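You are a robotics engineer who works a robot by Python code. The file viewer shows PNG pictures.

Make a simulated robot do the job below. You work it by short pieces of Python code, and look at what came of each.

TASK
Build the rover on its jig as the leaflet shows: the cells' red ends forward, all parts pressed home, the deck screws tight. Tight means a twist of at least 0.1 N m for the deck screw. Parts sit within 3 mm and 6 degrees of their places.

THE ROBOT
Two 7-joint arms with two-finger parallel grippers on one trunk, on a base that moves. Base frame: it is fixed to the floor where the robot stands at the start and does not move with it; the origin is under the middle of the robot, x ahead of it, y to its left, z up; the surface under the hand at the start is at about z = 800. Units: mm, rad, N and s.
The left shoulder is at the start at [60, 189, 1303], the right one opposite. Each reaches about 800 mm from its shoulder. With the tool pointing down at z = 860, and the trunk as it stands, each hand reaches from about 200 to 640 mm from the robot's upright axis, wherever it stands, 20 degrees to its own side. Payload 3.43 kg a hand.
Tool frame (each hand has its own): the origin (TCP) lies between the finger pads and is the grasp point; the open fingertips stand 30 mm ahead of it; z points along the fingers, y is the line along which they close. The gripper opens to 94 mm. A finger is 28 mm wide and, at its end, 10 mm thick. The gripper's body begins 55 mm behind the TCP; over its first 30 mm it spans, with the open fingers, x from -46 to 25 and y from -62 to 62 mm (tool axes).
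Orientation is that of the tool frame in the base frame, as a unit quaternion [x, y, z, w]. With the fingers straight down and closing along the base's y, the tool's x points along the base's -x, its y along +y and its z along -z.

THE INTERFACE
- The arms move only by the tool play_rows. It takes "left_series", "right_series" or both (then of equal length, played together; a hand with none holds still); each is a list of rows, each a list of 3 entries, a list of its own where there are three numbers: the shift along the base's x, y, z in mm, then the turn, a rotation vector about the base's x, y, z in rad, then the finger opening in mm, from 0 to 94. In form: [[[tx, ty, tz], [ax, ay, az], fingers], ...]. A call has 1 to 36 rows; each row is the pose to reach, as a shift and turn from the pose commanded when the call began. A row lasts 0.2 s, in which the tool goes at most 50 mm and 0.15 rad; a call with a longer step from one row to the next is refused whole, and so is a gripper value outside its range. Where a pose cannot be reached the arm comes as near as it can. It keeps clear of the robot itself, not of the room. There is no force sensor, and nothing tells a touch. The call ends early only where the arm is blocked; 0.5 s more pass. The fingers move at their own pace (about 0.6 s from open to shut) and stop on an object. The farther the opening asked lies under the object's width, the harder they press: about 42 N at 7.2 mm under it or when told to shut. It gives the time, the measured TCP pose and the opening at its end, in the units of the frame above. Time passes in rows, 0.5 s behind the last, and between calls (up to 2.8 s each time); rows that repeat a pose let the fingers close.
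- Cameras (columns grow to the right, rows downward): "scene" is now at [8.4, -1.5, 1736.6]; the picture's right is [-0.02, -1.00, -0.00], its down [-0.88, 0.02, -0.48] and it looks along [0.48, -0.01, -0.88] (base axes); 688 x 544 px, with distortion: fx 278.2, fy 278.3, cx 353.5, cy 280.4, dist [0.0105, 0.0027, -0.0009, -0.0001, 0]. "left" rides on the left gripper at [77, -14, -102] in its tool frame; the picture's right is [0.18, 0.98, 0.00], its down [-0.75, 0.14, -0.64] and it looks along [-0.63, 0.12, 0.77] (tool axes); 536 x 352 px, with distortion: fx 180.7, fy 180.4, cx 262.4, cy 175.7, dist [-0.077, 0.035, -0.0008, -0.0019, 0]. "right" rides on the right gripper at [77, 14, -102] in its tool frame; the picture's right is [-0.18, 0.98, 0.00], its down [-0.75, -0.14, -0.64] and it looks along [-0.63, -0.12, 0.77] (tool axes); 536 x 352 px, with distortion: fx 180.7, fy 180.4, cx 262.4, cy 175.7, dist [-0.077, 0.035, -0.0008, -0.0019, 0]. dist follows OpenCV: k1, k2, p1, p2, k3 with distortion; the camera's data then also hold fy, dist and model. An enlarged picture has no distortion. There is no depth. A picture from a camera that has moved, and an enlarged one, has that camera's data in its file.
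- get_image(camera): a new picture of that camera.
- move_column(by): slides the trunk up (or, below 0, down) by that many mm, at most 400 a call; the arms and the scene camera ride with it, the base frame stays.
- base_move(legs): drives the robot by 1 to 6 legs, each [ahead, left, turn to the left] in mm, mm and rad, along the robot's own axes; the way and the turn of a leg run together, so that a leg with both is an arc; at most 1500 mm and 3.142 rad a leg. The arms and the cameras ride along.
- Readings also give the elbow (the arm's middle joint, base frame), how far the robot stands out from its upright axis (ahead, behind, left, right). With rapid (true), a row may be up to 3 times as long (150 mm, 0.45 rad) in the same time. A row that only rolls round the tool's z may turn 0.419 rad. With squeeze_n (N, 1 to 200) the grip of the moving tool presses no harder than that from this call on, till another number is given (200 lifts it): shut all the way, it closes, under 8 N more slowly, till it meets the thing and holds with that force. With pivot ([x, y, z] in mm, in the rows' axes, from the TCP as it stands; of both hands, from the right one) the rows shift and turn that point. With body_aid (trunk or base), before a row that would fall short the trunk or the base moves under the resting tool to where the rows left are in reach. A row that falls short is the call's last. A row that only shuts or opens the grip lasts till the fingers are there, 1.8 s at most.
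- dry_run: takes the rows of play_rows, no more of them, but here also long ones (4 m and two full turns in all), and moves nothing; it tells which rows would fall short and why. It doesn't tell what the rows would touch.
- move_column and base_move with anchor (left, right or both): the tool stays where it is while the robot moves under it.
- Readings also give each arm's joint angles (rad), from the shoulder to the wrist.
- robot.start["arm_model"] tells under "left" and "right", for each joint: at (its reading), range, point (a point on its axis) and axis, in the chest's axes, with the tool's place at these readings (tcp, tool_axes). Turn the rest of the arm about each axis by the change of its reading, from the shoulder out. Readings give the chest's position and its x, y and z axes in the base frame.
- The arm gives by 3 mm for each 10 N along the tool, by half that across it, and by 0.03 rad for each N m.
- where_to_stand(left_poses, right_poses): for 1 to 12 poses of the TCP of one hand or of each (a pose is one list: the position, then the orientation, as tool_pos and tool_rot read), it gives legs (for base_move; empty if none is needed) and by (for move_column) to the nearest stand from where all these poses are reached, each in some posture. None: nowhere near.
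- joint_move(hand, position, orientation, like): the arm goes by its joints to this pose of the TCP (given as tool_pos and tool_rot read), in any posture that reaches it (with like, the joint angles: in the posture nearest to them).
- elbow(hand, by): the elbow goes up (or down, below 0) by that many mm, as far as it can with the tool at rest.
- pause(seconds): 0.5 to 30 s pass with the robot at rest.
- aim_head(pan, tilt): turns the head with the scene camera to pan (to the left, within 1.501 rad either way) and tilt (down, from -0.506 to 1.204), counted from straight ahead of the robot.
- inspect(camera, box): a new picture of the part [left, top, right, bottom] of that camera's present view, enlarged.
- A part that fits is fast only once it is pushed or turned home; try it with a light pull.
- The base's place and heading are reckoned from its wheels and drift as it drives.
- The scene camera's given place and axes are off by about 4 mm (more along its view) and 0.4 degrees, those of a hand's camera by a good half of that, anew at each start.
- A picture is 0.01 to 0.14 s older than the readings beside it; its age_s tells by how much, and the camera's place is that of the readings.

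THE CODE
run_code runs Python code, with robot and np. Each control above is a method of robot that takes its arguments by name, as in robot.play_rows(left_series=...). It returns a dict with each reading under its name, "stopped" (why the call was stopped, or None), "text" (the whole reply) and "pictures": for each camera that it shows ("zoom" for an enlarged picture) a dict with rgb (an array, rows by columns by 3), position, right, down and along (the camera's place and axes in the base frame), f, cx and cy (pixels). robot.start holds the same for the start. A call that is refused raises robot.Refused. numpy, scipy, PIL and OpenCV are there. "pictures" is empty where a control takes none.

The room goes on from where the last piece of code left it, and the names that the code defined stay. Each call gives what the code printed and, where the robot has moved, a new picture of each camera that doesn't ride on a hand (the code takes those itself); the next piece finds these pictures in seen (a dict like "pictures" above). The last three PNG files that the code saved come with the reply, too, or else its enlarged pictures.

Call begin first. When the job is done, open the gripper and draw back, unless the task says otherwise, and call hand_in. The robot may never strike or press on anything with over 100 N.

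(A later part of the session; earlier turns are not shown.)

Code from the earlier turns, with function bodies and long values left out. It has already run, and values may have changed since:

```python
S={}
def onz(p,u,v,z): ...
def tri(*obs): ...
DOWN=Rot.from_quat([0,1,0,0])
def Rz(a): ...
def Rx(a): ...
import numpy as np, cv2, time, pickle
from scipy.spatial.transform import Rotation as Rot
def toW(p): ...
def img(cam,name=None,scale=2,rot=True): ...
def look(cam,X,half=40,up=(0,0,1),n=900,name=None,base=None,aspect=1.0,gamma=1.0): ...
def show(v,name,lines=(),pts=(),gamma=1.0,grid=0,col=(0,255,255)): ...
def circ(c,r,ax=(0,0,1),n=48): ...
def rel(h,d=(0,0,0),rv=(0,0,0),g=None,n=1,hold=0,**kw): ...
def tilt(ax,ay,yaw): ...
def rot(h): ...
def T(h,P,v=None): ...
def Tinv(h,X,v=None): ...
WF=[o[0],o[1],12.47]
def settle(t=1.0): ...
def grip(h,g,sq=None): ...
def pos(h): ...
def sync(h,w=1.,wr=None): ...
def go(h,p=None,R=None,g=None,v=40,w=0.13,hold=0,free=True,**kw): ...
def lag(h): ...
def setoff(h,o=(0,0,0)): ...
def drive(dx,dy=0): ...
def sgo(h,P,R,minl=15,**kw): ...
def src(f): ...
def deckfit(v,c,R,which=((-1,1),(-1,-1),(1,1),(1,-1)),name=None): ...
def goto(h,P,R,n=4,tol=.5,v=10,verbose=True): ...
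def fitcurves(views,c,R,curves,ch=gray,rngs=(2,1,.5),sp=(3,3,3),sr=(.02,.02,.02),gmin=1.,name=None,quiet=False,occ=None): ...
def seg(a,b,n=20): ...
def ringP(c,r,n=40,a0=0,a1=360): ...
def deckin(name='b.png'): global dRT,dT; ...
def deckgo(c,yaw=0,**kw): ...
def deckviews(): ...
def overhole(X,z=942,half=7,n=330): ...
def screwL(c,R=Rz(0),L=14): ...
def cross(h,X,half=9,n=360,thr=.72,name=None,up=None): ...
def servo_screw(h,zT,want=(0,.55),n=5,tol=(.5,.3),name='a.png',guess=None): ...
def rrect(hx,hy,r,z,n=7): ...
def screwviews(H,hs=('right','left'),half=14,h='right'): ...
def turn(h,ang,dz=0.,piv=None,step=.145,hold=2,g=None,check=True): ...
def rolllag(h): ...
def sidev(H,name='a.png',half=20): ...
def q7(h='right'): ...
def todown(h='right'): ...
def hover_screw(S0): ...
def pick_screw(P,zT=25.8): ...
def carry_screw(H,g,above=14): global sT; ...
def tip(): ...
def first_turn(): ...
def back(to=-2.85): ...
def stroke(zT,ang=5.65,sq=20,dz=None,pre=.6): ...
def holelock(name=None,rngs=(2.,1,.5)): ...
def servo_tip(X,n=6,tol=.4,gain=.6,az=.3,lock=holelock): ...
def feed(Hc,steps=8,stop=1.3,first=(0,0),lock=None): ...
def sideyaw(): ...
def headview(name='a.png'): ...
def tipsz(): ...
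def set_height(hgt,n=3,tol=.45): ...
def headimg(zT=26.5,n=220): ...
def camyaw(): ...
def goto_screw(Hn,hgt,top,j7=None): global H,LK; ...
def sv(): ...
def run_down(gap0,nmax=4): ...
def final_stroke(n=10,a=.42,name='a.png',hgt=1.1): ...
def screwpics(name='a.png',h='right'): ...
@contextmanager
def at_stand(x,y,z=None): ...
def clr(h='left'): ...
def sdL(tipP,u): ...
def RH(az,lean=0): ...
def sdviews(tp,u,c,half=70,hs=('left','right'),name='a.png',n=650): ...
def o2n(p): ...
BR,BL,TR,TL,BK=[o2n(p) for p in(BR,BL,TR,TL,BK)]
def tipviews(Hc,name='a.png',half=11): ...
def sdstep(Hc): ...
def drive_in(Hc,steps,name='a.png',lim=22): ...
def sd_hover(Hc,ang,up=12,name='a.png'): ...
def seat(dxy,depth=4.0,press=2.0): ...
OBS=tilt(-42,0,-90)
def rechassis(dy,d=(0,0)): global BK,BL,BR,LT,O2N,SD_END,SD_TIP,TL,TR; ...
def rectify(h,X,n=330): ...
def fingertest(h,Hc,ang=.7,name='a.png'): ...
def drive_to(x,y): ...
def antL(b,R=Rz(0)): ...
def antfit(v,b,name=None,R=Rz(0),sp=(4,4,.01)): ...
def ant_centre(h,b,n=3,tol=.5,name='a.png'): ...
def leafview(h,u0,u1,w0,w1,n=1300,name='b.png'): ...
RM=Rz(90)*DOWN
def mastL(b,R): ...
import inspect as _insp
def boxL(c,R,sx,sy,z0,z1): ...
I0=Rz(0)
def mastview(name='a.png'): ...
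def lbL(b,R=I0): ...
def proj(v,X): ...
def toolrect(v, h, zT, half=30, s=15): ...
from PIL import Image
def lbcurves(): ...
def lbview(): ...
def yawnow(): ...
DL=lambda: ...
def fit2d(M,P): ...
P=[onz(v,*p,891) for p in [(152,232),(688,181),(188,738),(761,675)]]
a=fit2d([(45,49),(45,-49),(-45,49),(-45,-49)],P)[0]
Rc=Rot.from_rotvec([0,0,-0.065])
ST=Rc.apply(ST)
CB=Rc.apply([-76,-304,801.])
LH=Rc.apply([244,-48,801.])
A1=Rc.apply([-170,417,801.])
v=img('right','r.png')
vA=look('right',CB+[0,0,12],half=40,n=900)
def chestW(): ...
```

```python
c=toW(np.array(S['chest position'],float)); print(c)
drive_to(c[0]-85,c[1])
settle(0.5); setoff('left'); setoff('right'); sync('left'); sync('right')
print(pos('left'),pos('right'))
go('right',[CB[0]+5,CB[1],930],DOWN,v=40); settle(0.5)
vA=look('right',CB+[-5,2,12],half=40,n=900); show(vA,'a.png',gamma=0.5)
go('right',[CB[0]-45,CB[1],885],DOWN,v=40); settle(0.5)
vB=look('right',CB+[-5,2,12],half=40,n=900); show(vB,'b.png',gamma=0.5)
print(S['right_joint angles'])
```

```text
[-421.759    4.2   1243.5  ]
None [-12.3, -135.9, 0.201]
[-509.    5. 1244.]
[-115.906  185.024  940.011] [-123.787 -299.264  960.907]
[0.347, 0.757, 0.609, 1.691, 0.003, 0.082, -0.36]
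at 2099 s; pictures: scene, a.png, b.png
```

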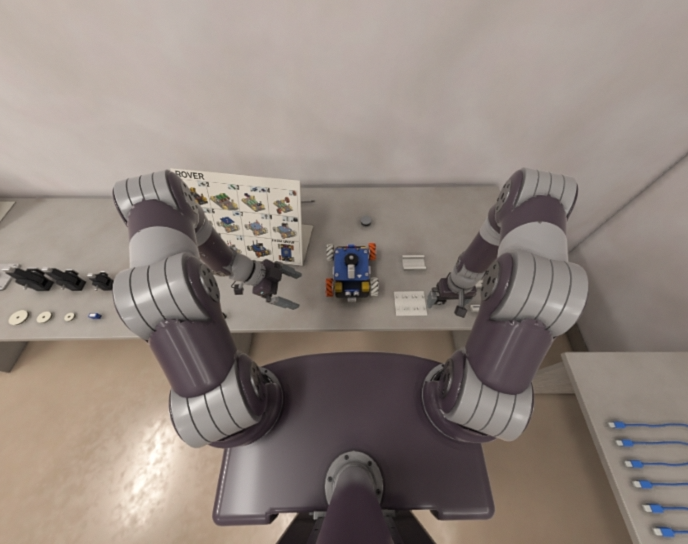

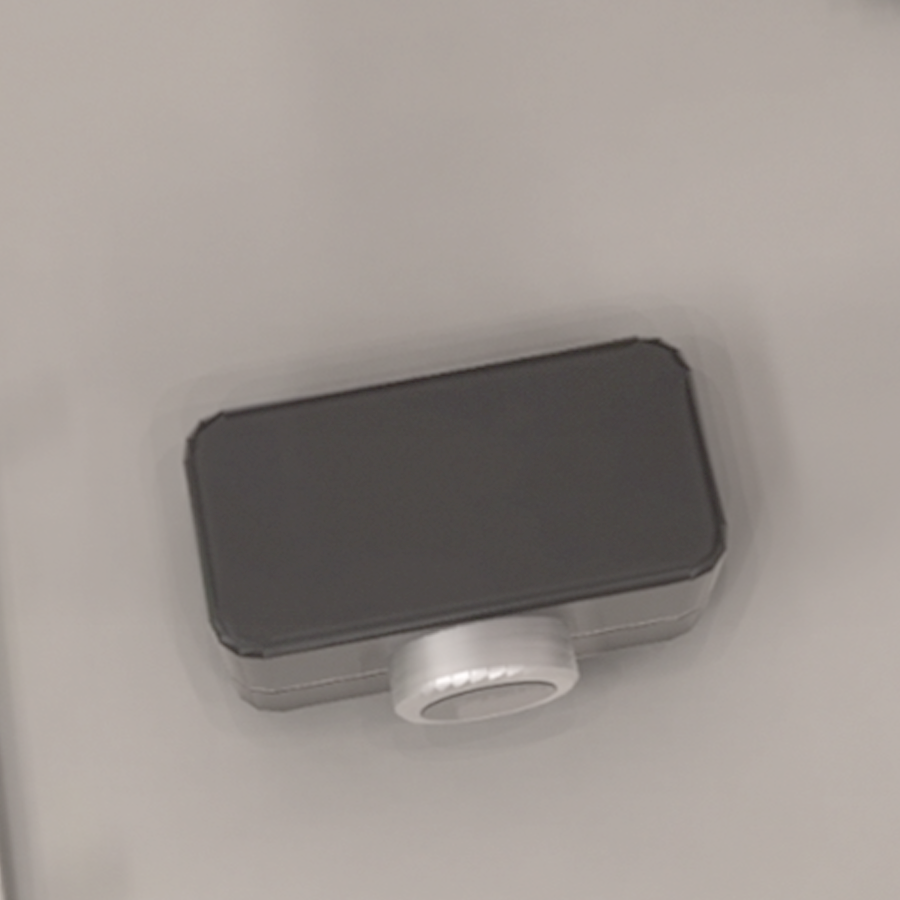

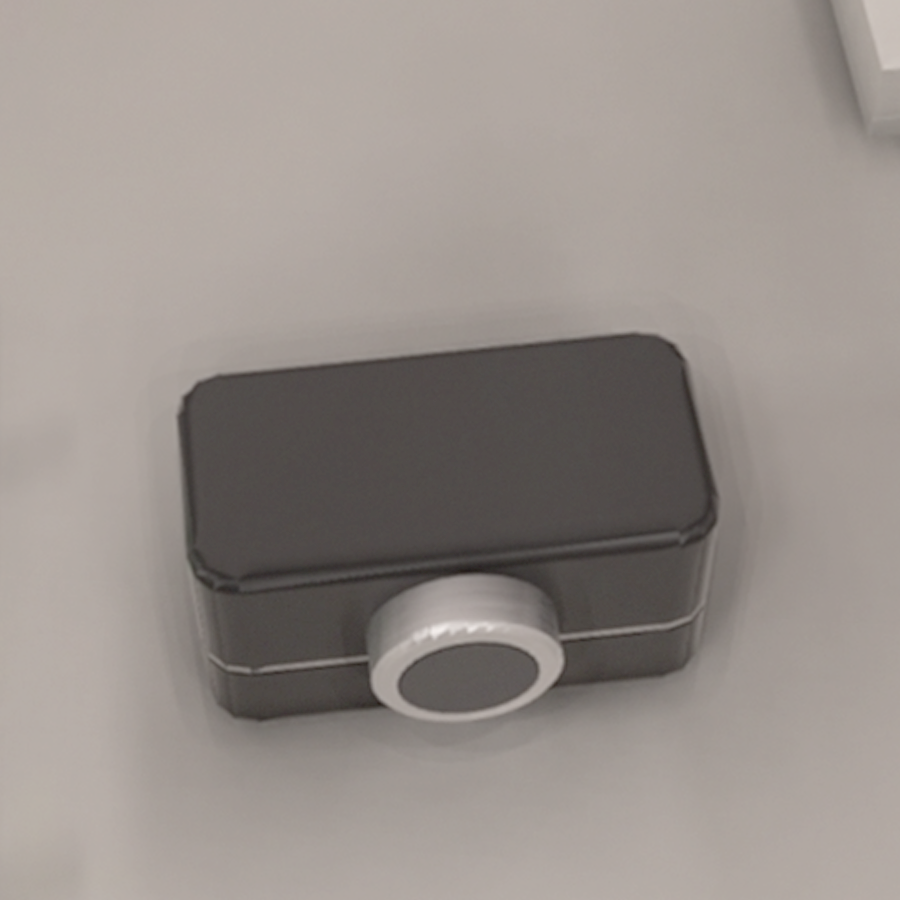

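```python
prs=[((226,411),(217,378)),((636,338),(636,334)),((243,656),(222,590)),((712,571),(700,541)),((489,702),(467,678)),((262,711),(245,719)),((684,634),(678,672))]
for a,b in prs: print(tri((vA,*a),(vB,*b)))
for z in (823,825):
    E=[onz(vA,*p,z) for p in [(260,404),(620,341),(270,654),(690,579),(186,465),(210,615),(692,375),(724,520)]]
    E=np.array(E); print(E.round(1))
    print('yaw',np.degrees(np.arctan2(-(E[0]-E[1])[0],(E[0]-E[1])[1])),np.degrees(np.arctan2(-(E[2]-E[3])[0],(E[2]-E[3])[1])))
```

```text
(array([ -96.091, -277.162,  820.807]), array([0.511, 0.511]))
(array([ -96.276, -313.489,  821.696]), array([0.148, 0.148]))
(array([-117.755, -275.71 ,  821.086]), array([0.017, 0.017]))
(array([-117.72 , -315.496,  821.17 ]), array([0.261, 0.261]))
(array([-123.603, -295.4  ,  812.739]), array([0.218, 0.218]))
(array([-117.78 , -275.9  ,  798.918]), array([0.143, 0.143]))
(array([-117.85 , -315.165,  799.402]), array([0.065, 0.065]))
[[ -96.8 -280.7  823. ]
 [ -96.8 -312.   823. ]
 [-118.5 -278.   823. ]
 [-118.5 -313.5  823. ]
 [-101.  -273.6  823. ]
 [-114.3 -273.6  823. ]
 [-100.9 -317.5  823. ]
 [-114.  -317.4  823. ]]
yaw -0.006939652821641692 -0.11141675071622043
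[[ -97.4 -280.7  825. ]
 [ -97.4 -311.8  825. ]
 [-118.9 -278.   825. ]
 [-119.  -313.2  825. ]
 [-101.6 -273.7  825. ]
 [-114.8 -273.7  825. ]
 [-101.6 -317.2  825. ]
 [-114.6 -317.1  825. ]]
yaw -0.006939652821641621 -0.11141675071623541
at 2099 s; pictures: none, as the robot has not moved
```

```python
CB=np.array([-107.2,-295.6,799.6])
def cbL(b,R=I0):
    return boxL(b,R,22,44,0,22)+[circ(b+R.apply([-17,0,13]),8,R.apply([1,0,0]))]
go('right',CB+[0,-0.55,80],DOWN,g=58,v=30)
go('right',CB+[0,-0.55,55],DOWN,v=20); settle(0.5)
print(Tinv('right',CB),S['right_joint angles'],(rot('right')*DOWN.inv()).as_rotvec()*1000)
v=look('right',CB+[0,0,18],half=45,n=900); show(v,'a.png',lines=cbL(CB),gamma=0.5)
```

```text
[-0.692  0.284 54.519] [0.309, 0.908, 0.564, 1.525, 0.0, 0.141, -0.316] [-0.731 -1.288  1.229]
at 2101 s; pictures: scene, a.png
```

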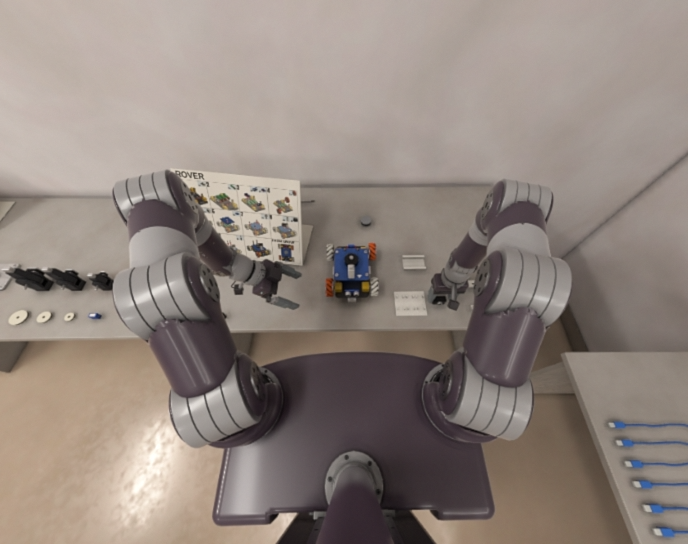

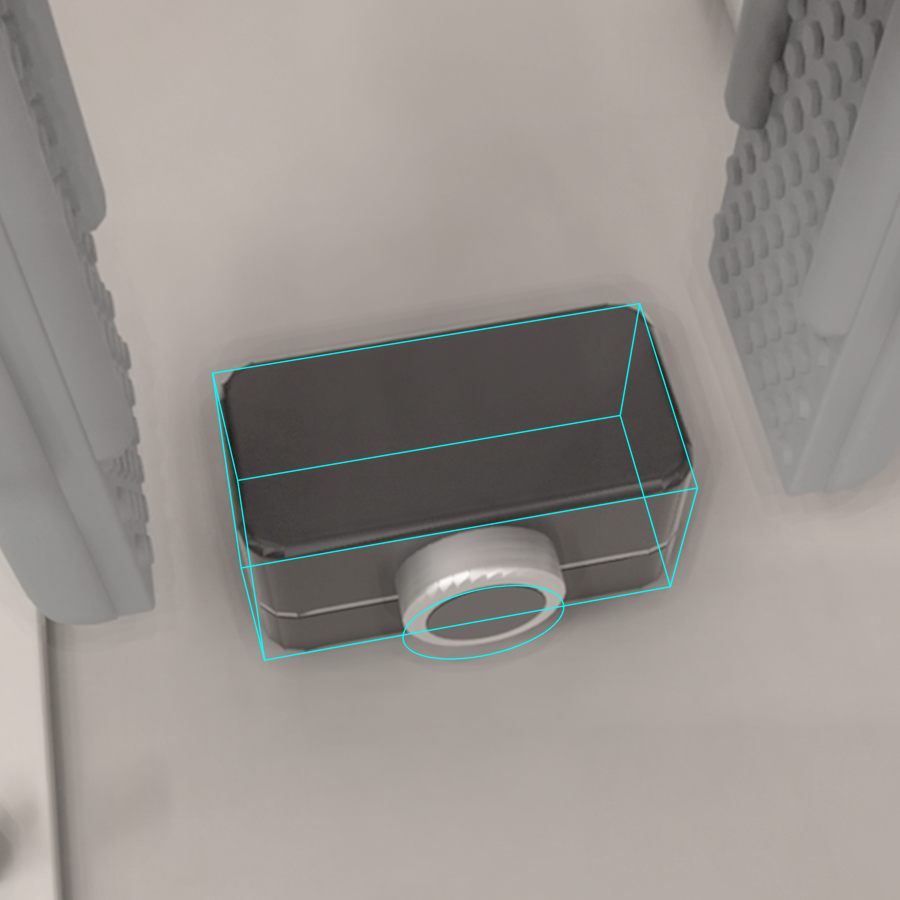

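```python
go('right',CB+[0.3,-0.55,37.5],DOWN,v=15,hold=2)
print(Tinv('right',CB),S['right_joint angles'],(rot('right')*DOWN.inv()).as_rotvec()*1000)
grip('right',0,sq=10); grip('right',0,sq=200); print(lag('right'))
cT=Tinv('right',CB+[0.4,0,0]); print(cT); cT[1]=0.55
go('right',pos('right')+[0,0,25],DOWN,v=20)
v=look('right',T('right',cT)+[0,0,14],half=40,n=900); show(v,'a.png',lines=cbL(T('right',cT),rot('right')*DOWN.inv()),gamma=0.5)
go('right',[-100,-295,1050],DOWN,v=45)
sgo('left',[-110,190,985],tilt(-50,0,-90))
go('right',[-110,-60,1060],RM,v=45)
go('right',[-110,20,1035],Rx(45)*RM,v=40); settle(0.5)
Xb=T('right',cT); print(Xb,pos('left'),S['right_joint angles'])
vU=look('left',Xb,half=36,n=900)
im=toolrect(vU,'right',cT[2])
Image.fromarray((255*(im/255.)**0.45).astype(np.uint8)).save('b.png')
```

```text
[-1.099  0.104 37.433] [0.309, 0.963, 0.565, 1.484, 0.0, 0.127, -0.316] [-0.471 -0.424  1.228]
grip right 0 -> 43.3
grip right 0 -> 43.3
[-1.723  0.513 -0.569]
[-1.773  0.055 36.934]
[-111.917   48.68  1009.512] [-109.669  190.309  983.851] [-0.18, 0.326, 0.89, 1.543, 1.354, 0.789, -2.599]
at 2114 s; pictures: scene, a.png, b.png
```

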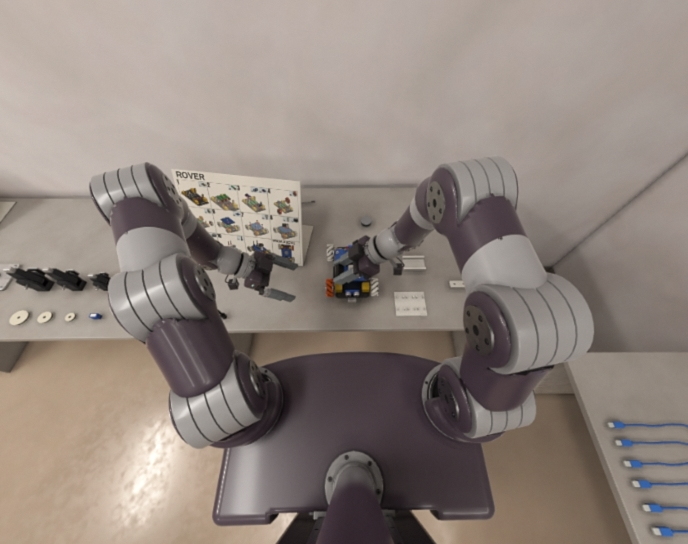

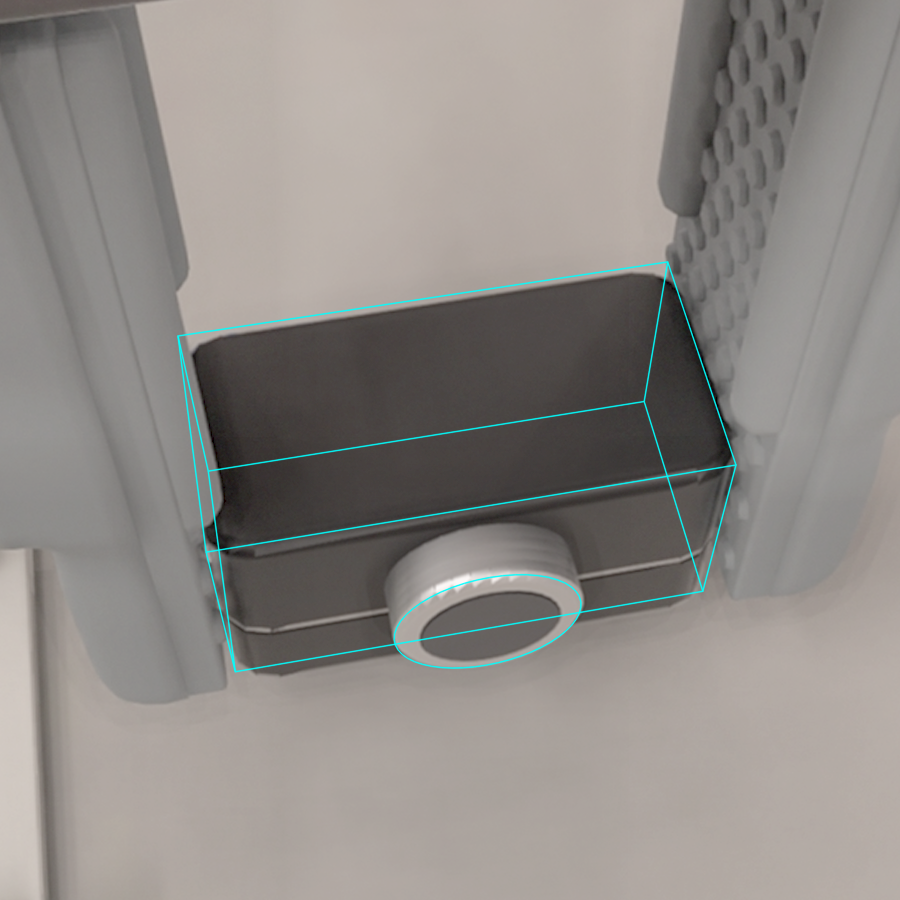

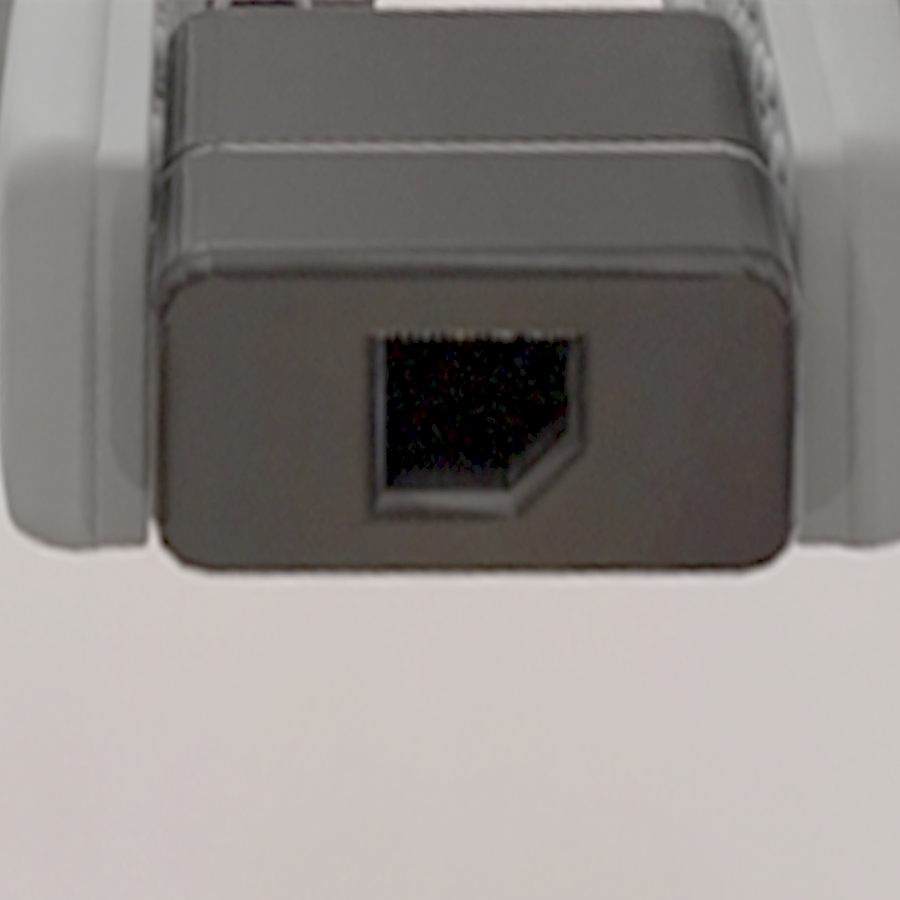

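```python
go('right',[-110,20,1045],RM,v=40)
go('right',[-10,0,1045],DOWN,v=40); settle(0.5)
sgo('left',[-48,185,985],OBS); sgo('left',[-48,175,955],OBS); settle(0.5)
MT=np.array([-47.7,1.8,936.9])
v=look('right',np.array([-30,0,900.]),half=80,n=900); show(v,'a.png',lines=DL()+boxL(MT,I0,10,12,8,8)[:1],gamma=0.8)
v2=look('left',MT+[0,0,4],half=30,n=700); show(v2,'b.png',lines=boxL(MT,I0,10,12,0,8)+boxL(MT,I0,20,20,-50,0),gamma=0.8)
```

```text
at 2121 s; pictures: scene, a.png, b.png
```

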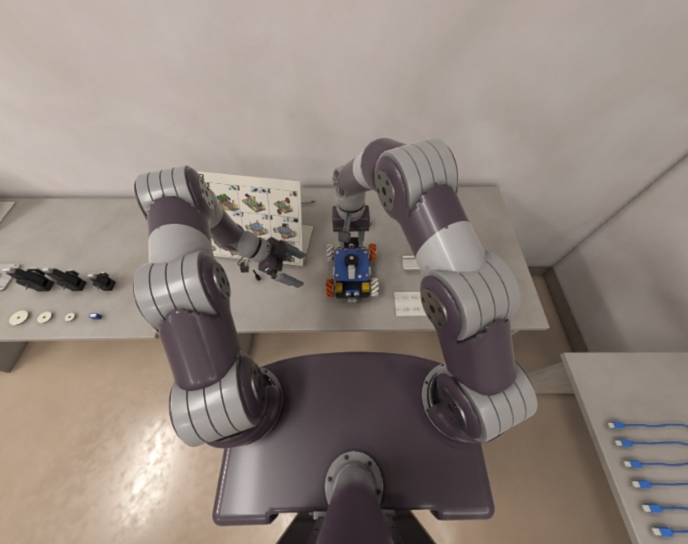

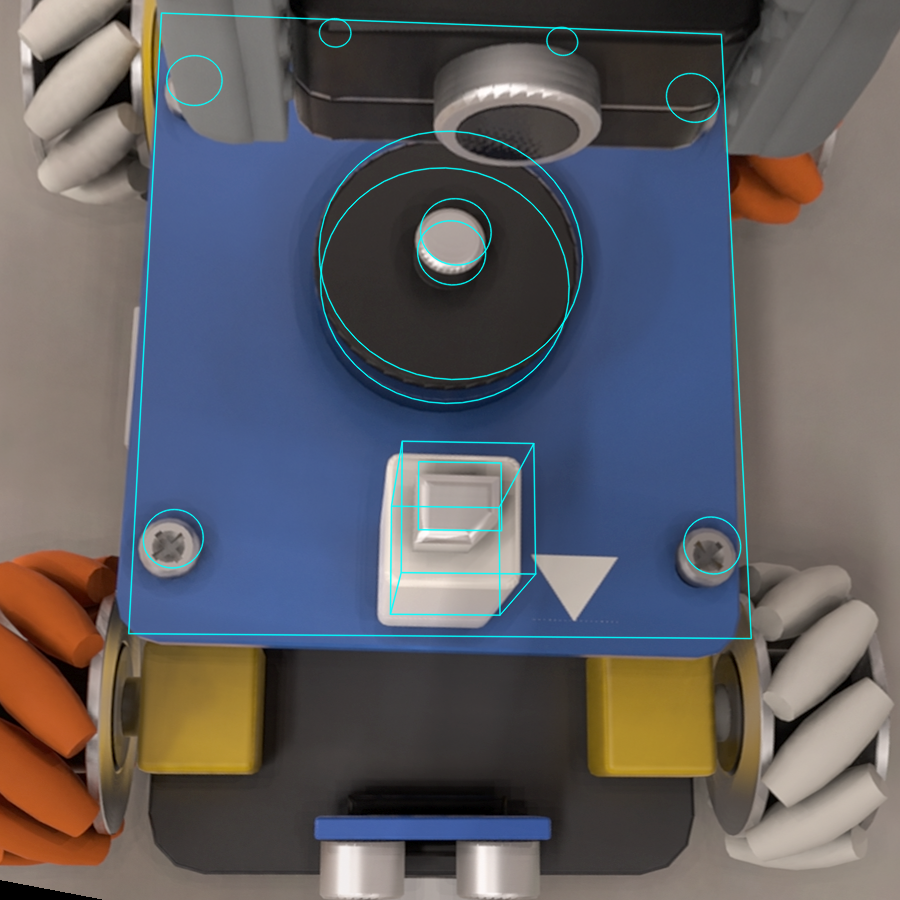

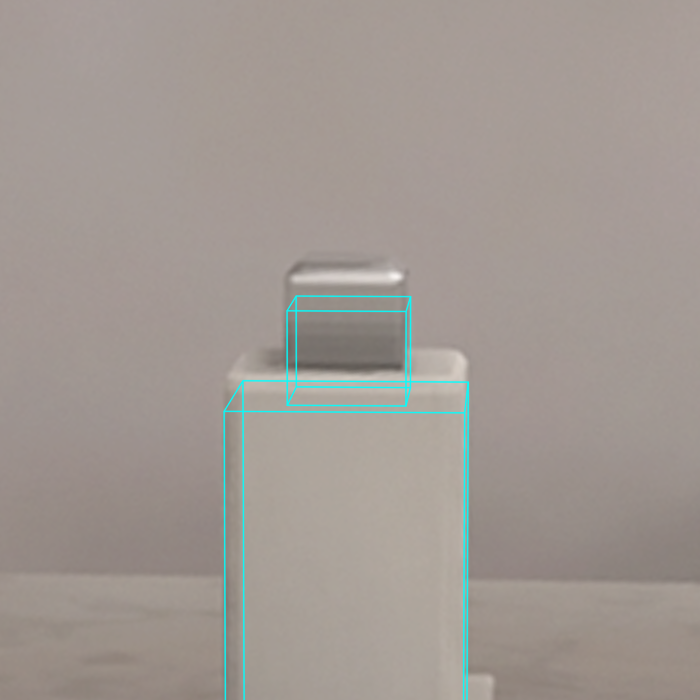

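```python
MT=np.array([-49.4,1.9,936.9]); cT=np.array([-0.8,0.55,37.5])
RC=Rz(-0.5)*DOWN
go('right',MT-RC.apply(cT)+[0,0,40],RC,v=30)
go('right',MT-RC.apply(cT)+[0,0,17],RC,v=15); settle(0.5)
def cbview():
    Xb=T('right',cT); Rm=rot('right')*DOWN.inv()
    L=cbL(Xb,Rm)+boxL(MT,I0,10,12,0,8)+boxL(MT,I0,20,20,-50,0)
    v1=look('right',MT+[0,0,0],half=40,n=800); show(v1,'a.png',lines=L,gamma=0.7)
    v2=look('left',MT+[0,0,8],half=28,n=700); show(v2,'b.png',lines=L,gamma=0.7)
    print('base',Xb-MT, Rm.as_rotvec()*1000)
    return v1,v2
v1,v2=cbview(); print(S['right_joint angles'])
```

```text
base [-0.96   0.058 14.694] [-4.679  4.126 -5.451]
[-0.438, 0.749, 0.342, 1.482, -0.005, 0.572, 0.442]
at 2123 s; pictures: scene, a.png, b.png
```

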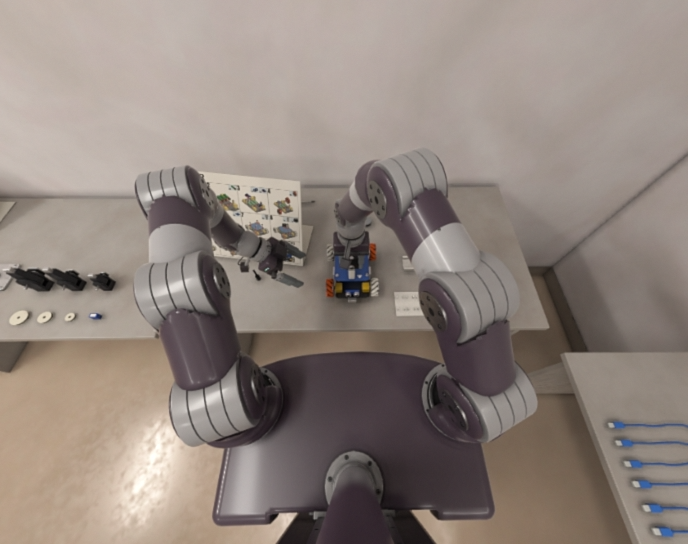

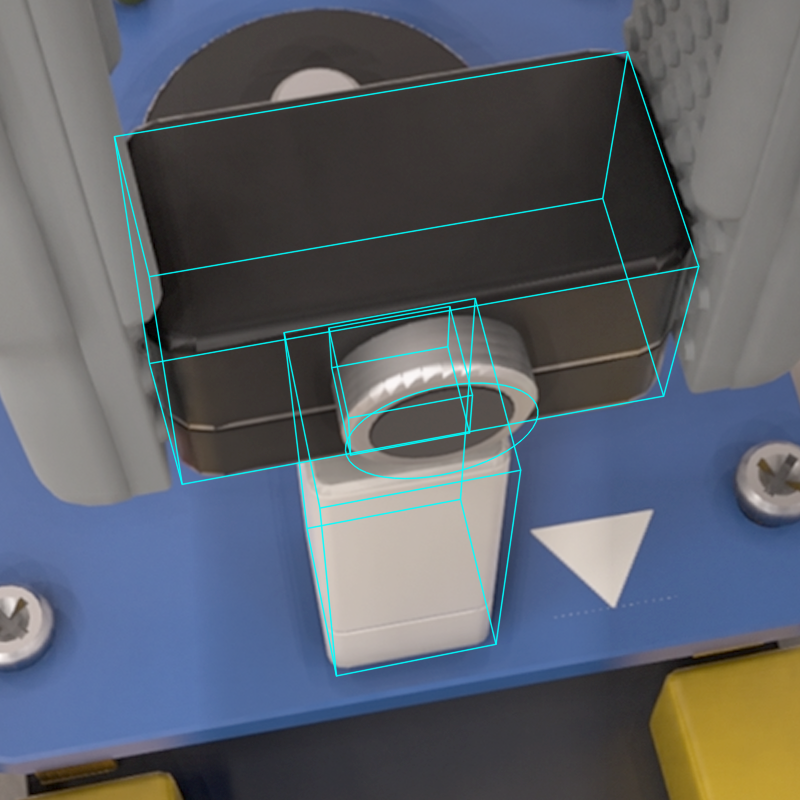

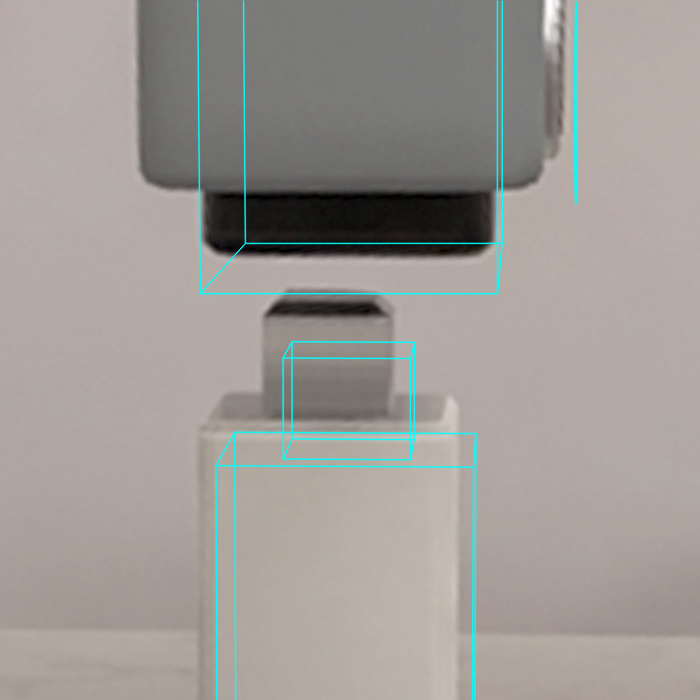

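```python
rel('right',[2.2,0.1,-5],n=3,hold=2)
v1,v2=cbview()
```

```text
base [ 1.433  2.028 10.695] [-4.234  3.098 -4.452]
at 2124 s; pictures: scene, a.png, b.png
```

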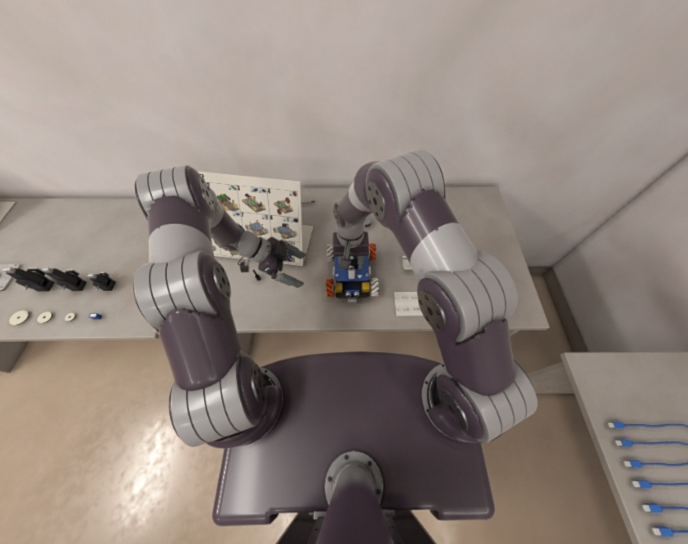

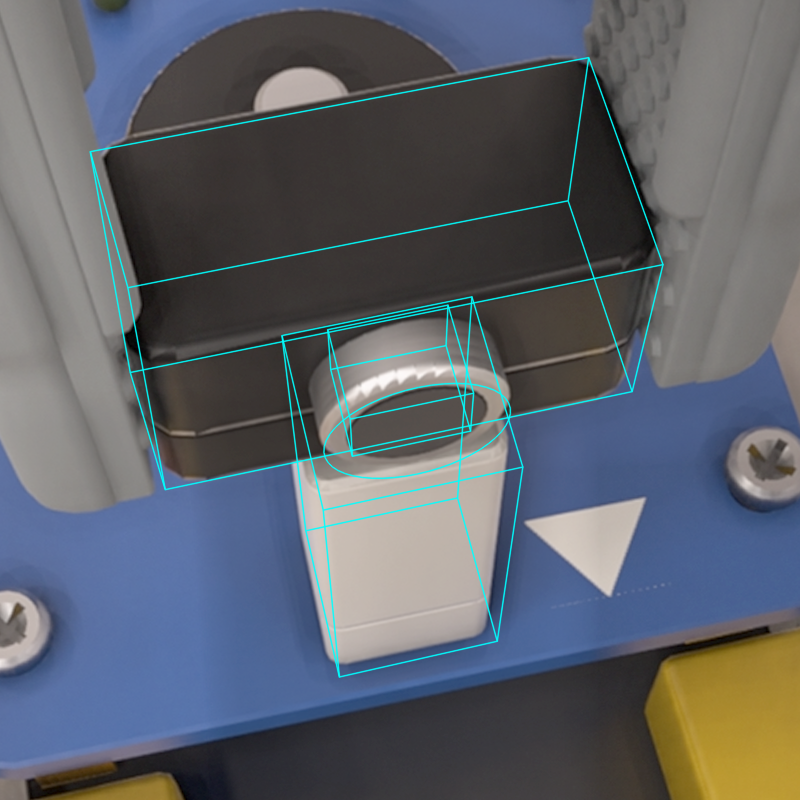

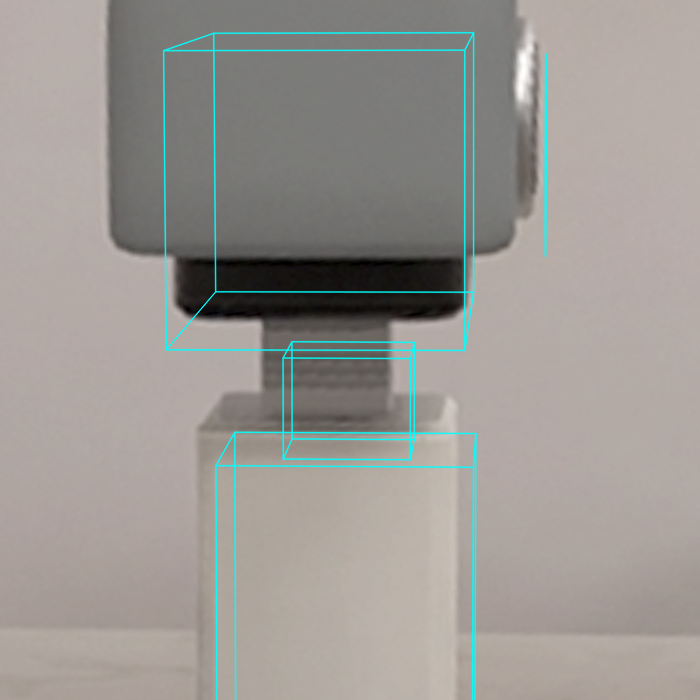

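```python
rel('right',[0.3,-1.2,-1.0],n=2,hold=2); print(T('right',cT)-MT,lag('right'))
for k in range(4):
    rel('right',[0,0,-2.2],n=1,hold=1); l=lag('right'); print(T('right',cT)-MT,l)
    if l[2]>3.0: break
v1,v2=cbview()
```

```text
[0.371 0.639 8.793] [-1.908  1.943 -2.2  ]
[1.643 0.823 8.211] [-0.758  2.115 -0.585]
[1.121 0.795 5.898] [-1.198  2.176 -0.695]
[ 1.022 -0.108  4.183] [-1.303  1.27  -0.211]
[1.694 1.226 2.292] [-0.7    2.518  0.096]
base [1.694 1.226 2.292] [-5.235  2.742 -3.599]
at 2127 s; pictures: scene, a.png, b.png
```

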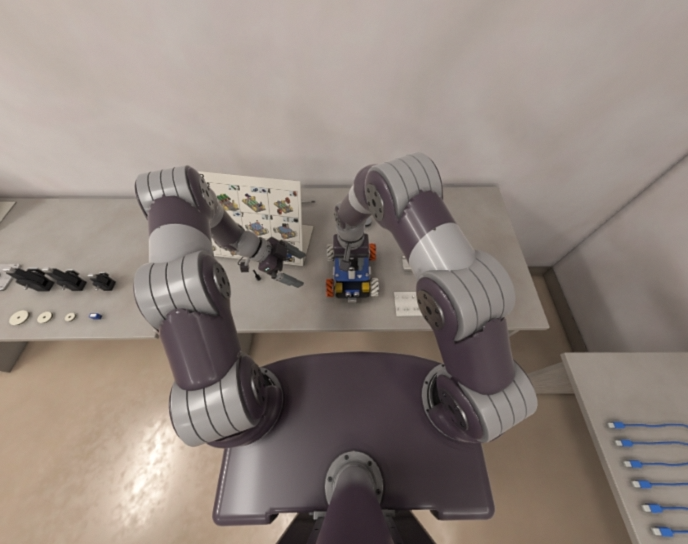

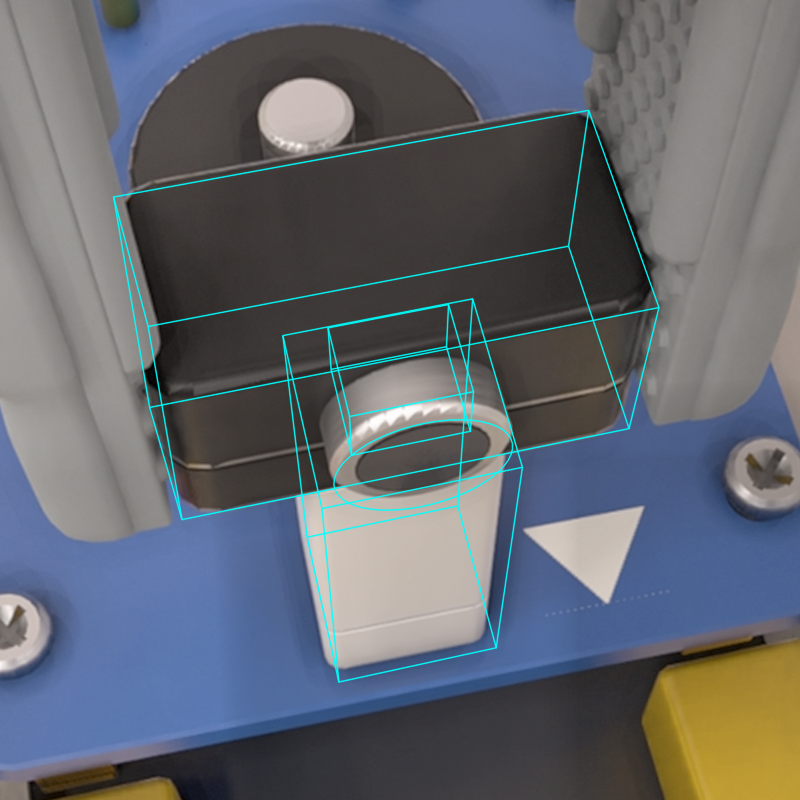

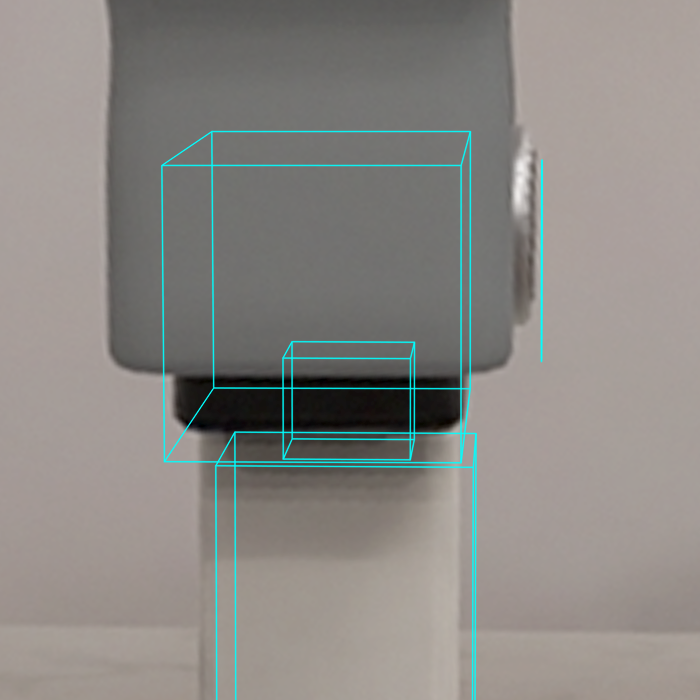

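```python
for k in range(7):
    rel('right',[0,0,-1.6],n=1,hold=1); l=lag('right'); print(T('right',cT)-MT,l)
    if l[2]>7.3: break
Xv=MT+[0,0,-22]
vp=look('left',Xv,half=42,n=700); show(vp,'a.png',gamma=0.7)
rel('right',[0,0,l[2]-0.3],n=3,hold=1); print(T('right',cT)-MT,lag('right'))
va=look('left',Xv,half=42,n=700); show(va,'b.png',gamma=0.7)
for k in range(4):
    rel('right',[0,0,1.1],n=1,hold=1); l=lag('right'); print(T('right',cT)-MT,l)
    if l[2]<-3.2: break
vb=look('left',Xv,half=42,n=700); show(vb,'c.png',gamma=0.7)
```

```text
[2.715 0.001 1.967] [0.319 1.251 1.371]
[ 2.184 -0.097  1.652] [-0.162  1.185  2.657]
[1.179 0.196 1.272] [-1.136  1.455  3.878]
[1.703 0.52  2.054] [-0.688  1.746  6.258]
[ 0.355 -0.659  2.326] [-1.922  0.627  8.132]
[ 1.458 -0.165  2.978] [-0.879  1.068  0.951]
[ 1.94  -0.029  3.3  ] [-0.421  1.265  0.173]
[1.59  0.009 2.117] [-0.691  1.335 -2.109]
[2.138 0.101 2.298] [-0.155  1.338 -3.029]
[ 1.692 -0.195  7.146] [-0.625  1.127  0.719]
at 2133 s; pictures: scene, a.png, b.png, c.png
```

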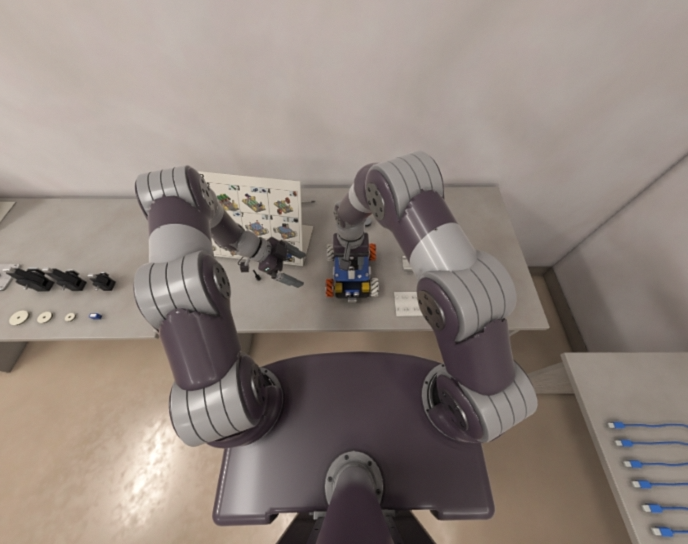

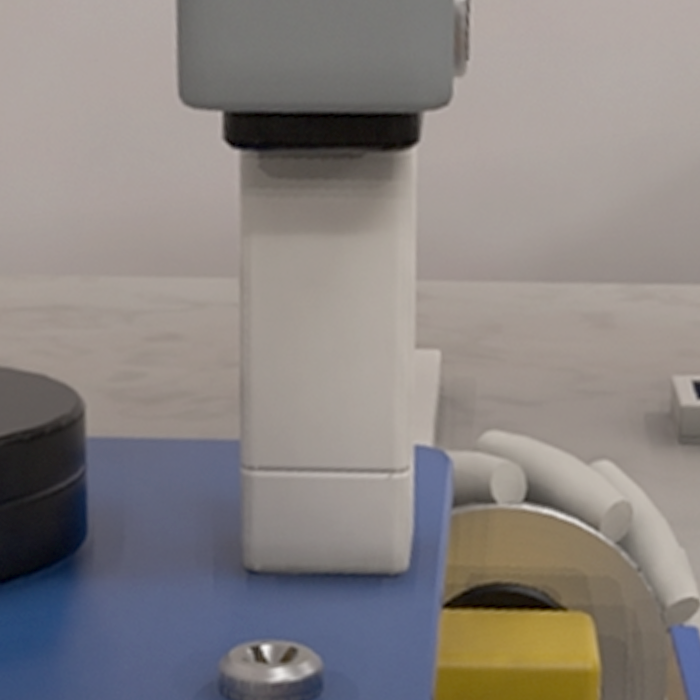

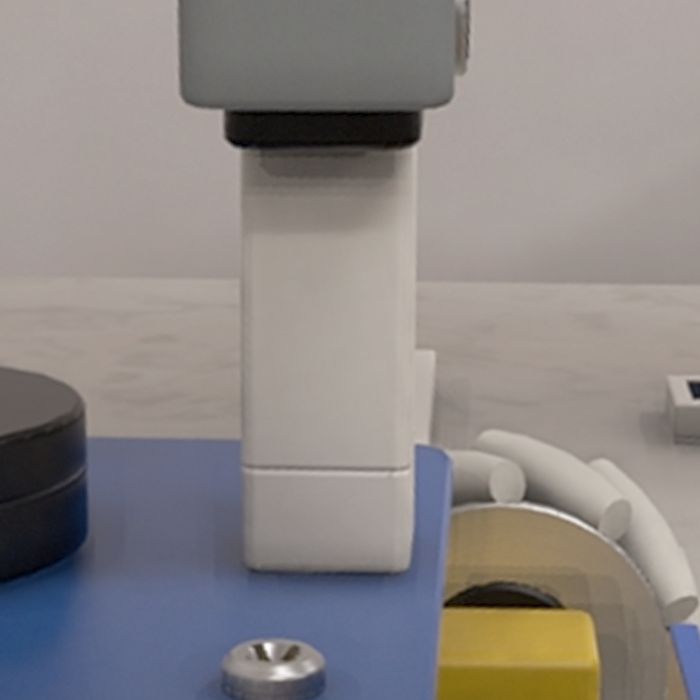

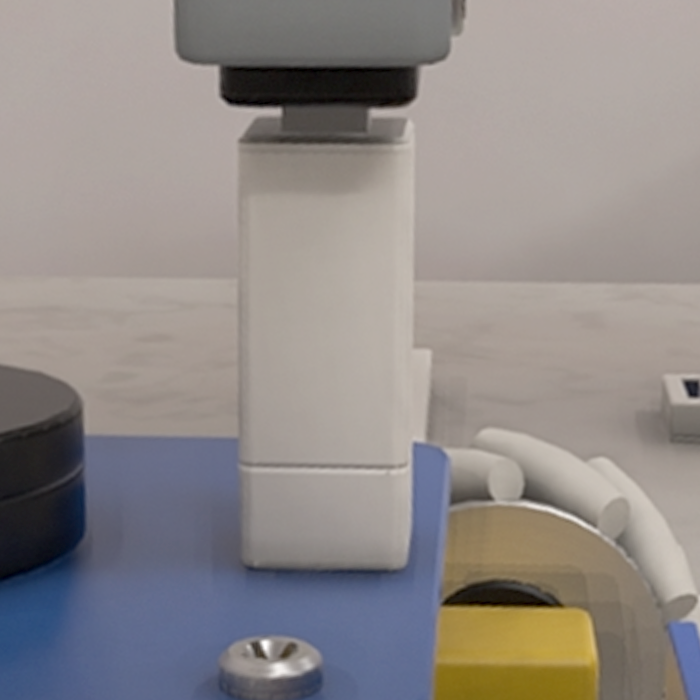

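```python
rel('right',[0,0,-3.5],n=2,hold=1); print(T('right',cT)-MT,lag('right'))
for k in range(8):
    rel('right',[0,0,-1.5],n=1,hold=1); l=lag('right'); print(T('right',cT)-MT,l)
    if l[2]>7.5: break
vp=look('left',Xv,half=42,n=700); show(vp,'a.png',gamma=0.7)
rel('right',[0,0,l[2]-0.3],n=3,hold=1); print(T('right',cT)-MT,lag('right'))
zc=(T('right',cT)-MT-lag('right'))[2]; print('cmd z',zc)
rel('right',[0,0,4.0-zc],n=2,hold=2); print(T('right',cT)-MT,lag('right'))
vb=look('left',Xv,half=42,n=700); show(vb,'c.png',gamma=0.7)
```

```text
[2.819 0.329 3.682] [0.393 1.603 0.754]
[ 1.626 -0.137  2.586] [-0.775  1.071  1.157]
[ 1.02  -0.348  2.316] [-1.343  0.92   2.388]
[ 1.891 -1.138  1.675] [-0.486  0.131  3.247]
[1.125 0.394 1.001] [-1.316  1.584  4.071]
[ 1.617 -0.159  1.514] [-0.824  1.088  6.085]
[ 2.746 -0.31   1.011] [0.324 0.952 7.083]
[ 2.393 -0.512  1.502] [-0.034  0.752  9.073]
[ 1.919 -0.495  0.595] [-0.452  0.77  -0.606]
cmd z 1.2010790103831823
[3.093 0.373 4.295] [0.629 1.631 0.293]
at 2139 s; pictures: scene, a.png, c.png
```

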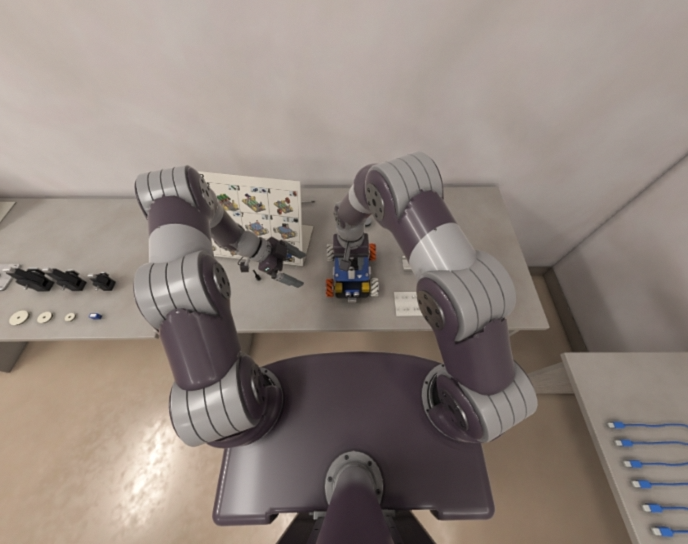

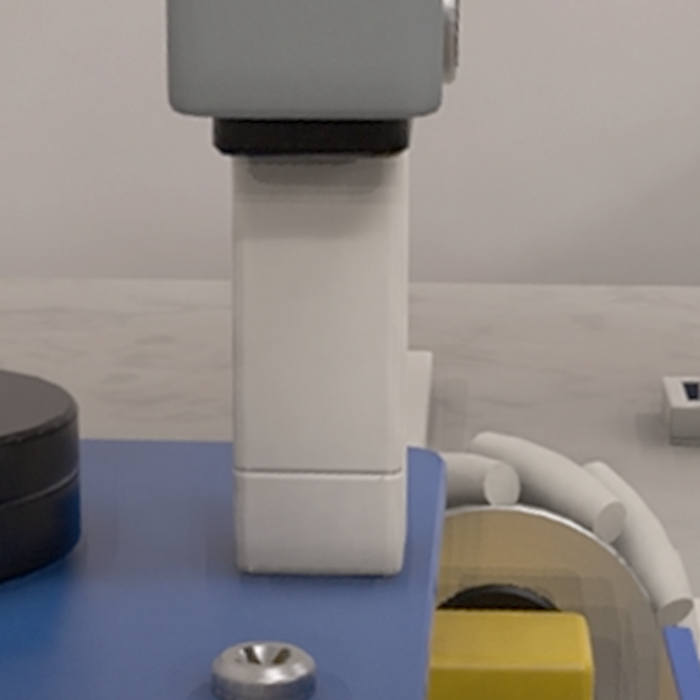

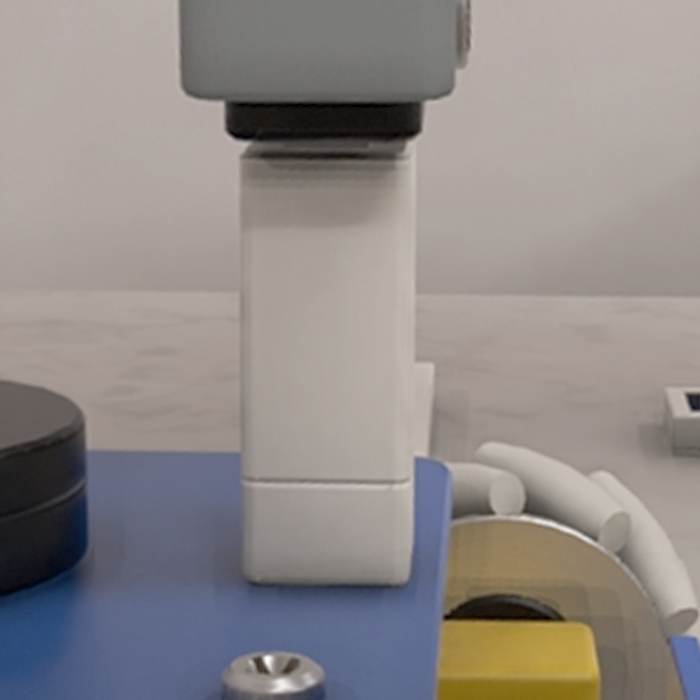

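```python
def cz(): return (T('right',cT)-MT-lag('right'))[2]
rel('right',[0,0,8],n=3,hold=2); print(T('right',cT)-MT,lag('right'))
v1,v2=cbview()
```

```text
[ 2.781 -0.346 10.469] [ 0.434  0.927 -1.531]
base [ 2.781 -0.346 10.469] [-4.707  4.026 -5.46 ]
at 2140 s; pictures: scene, a.png, b.png
```

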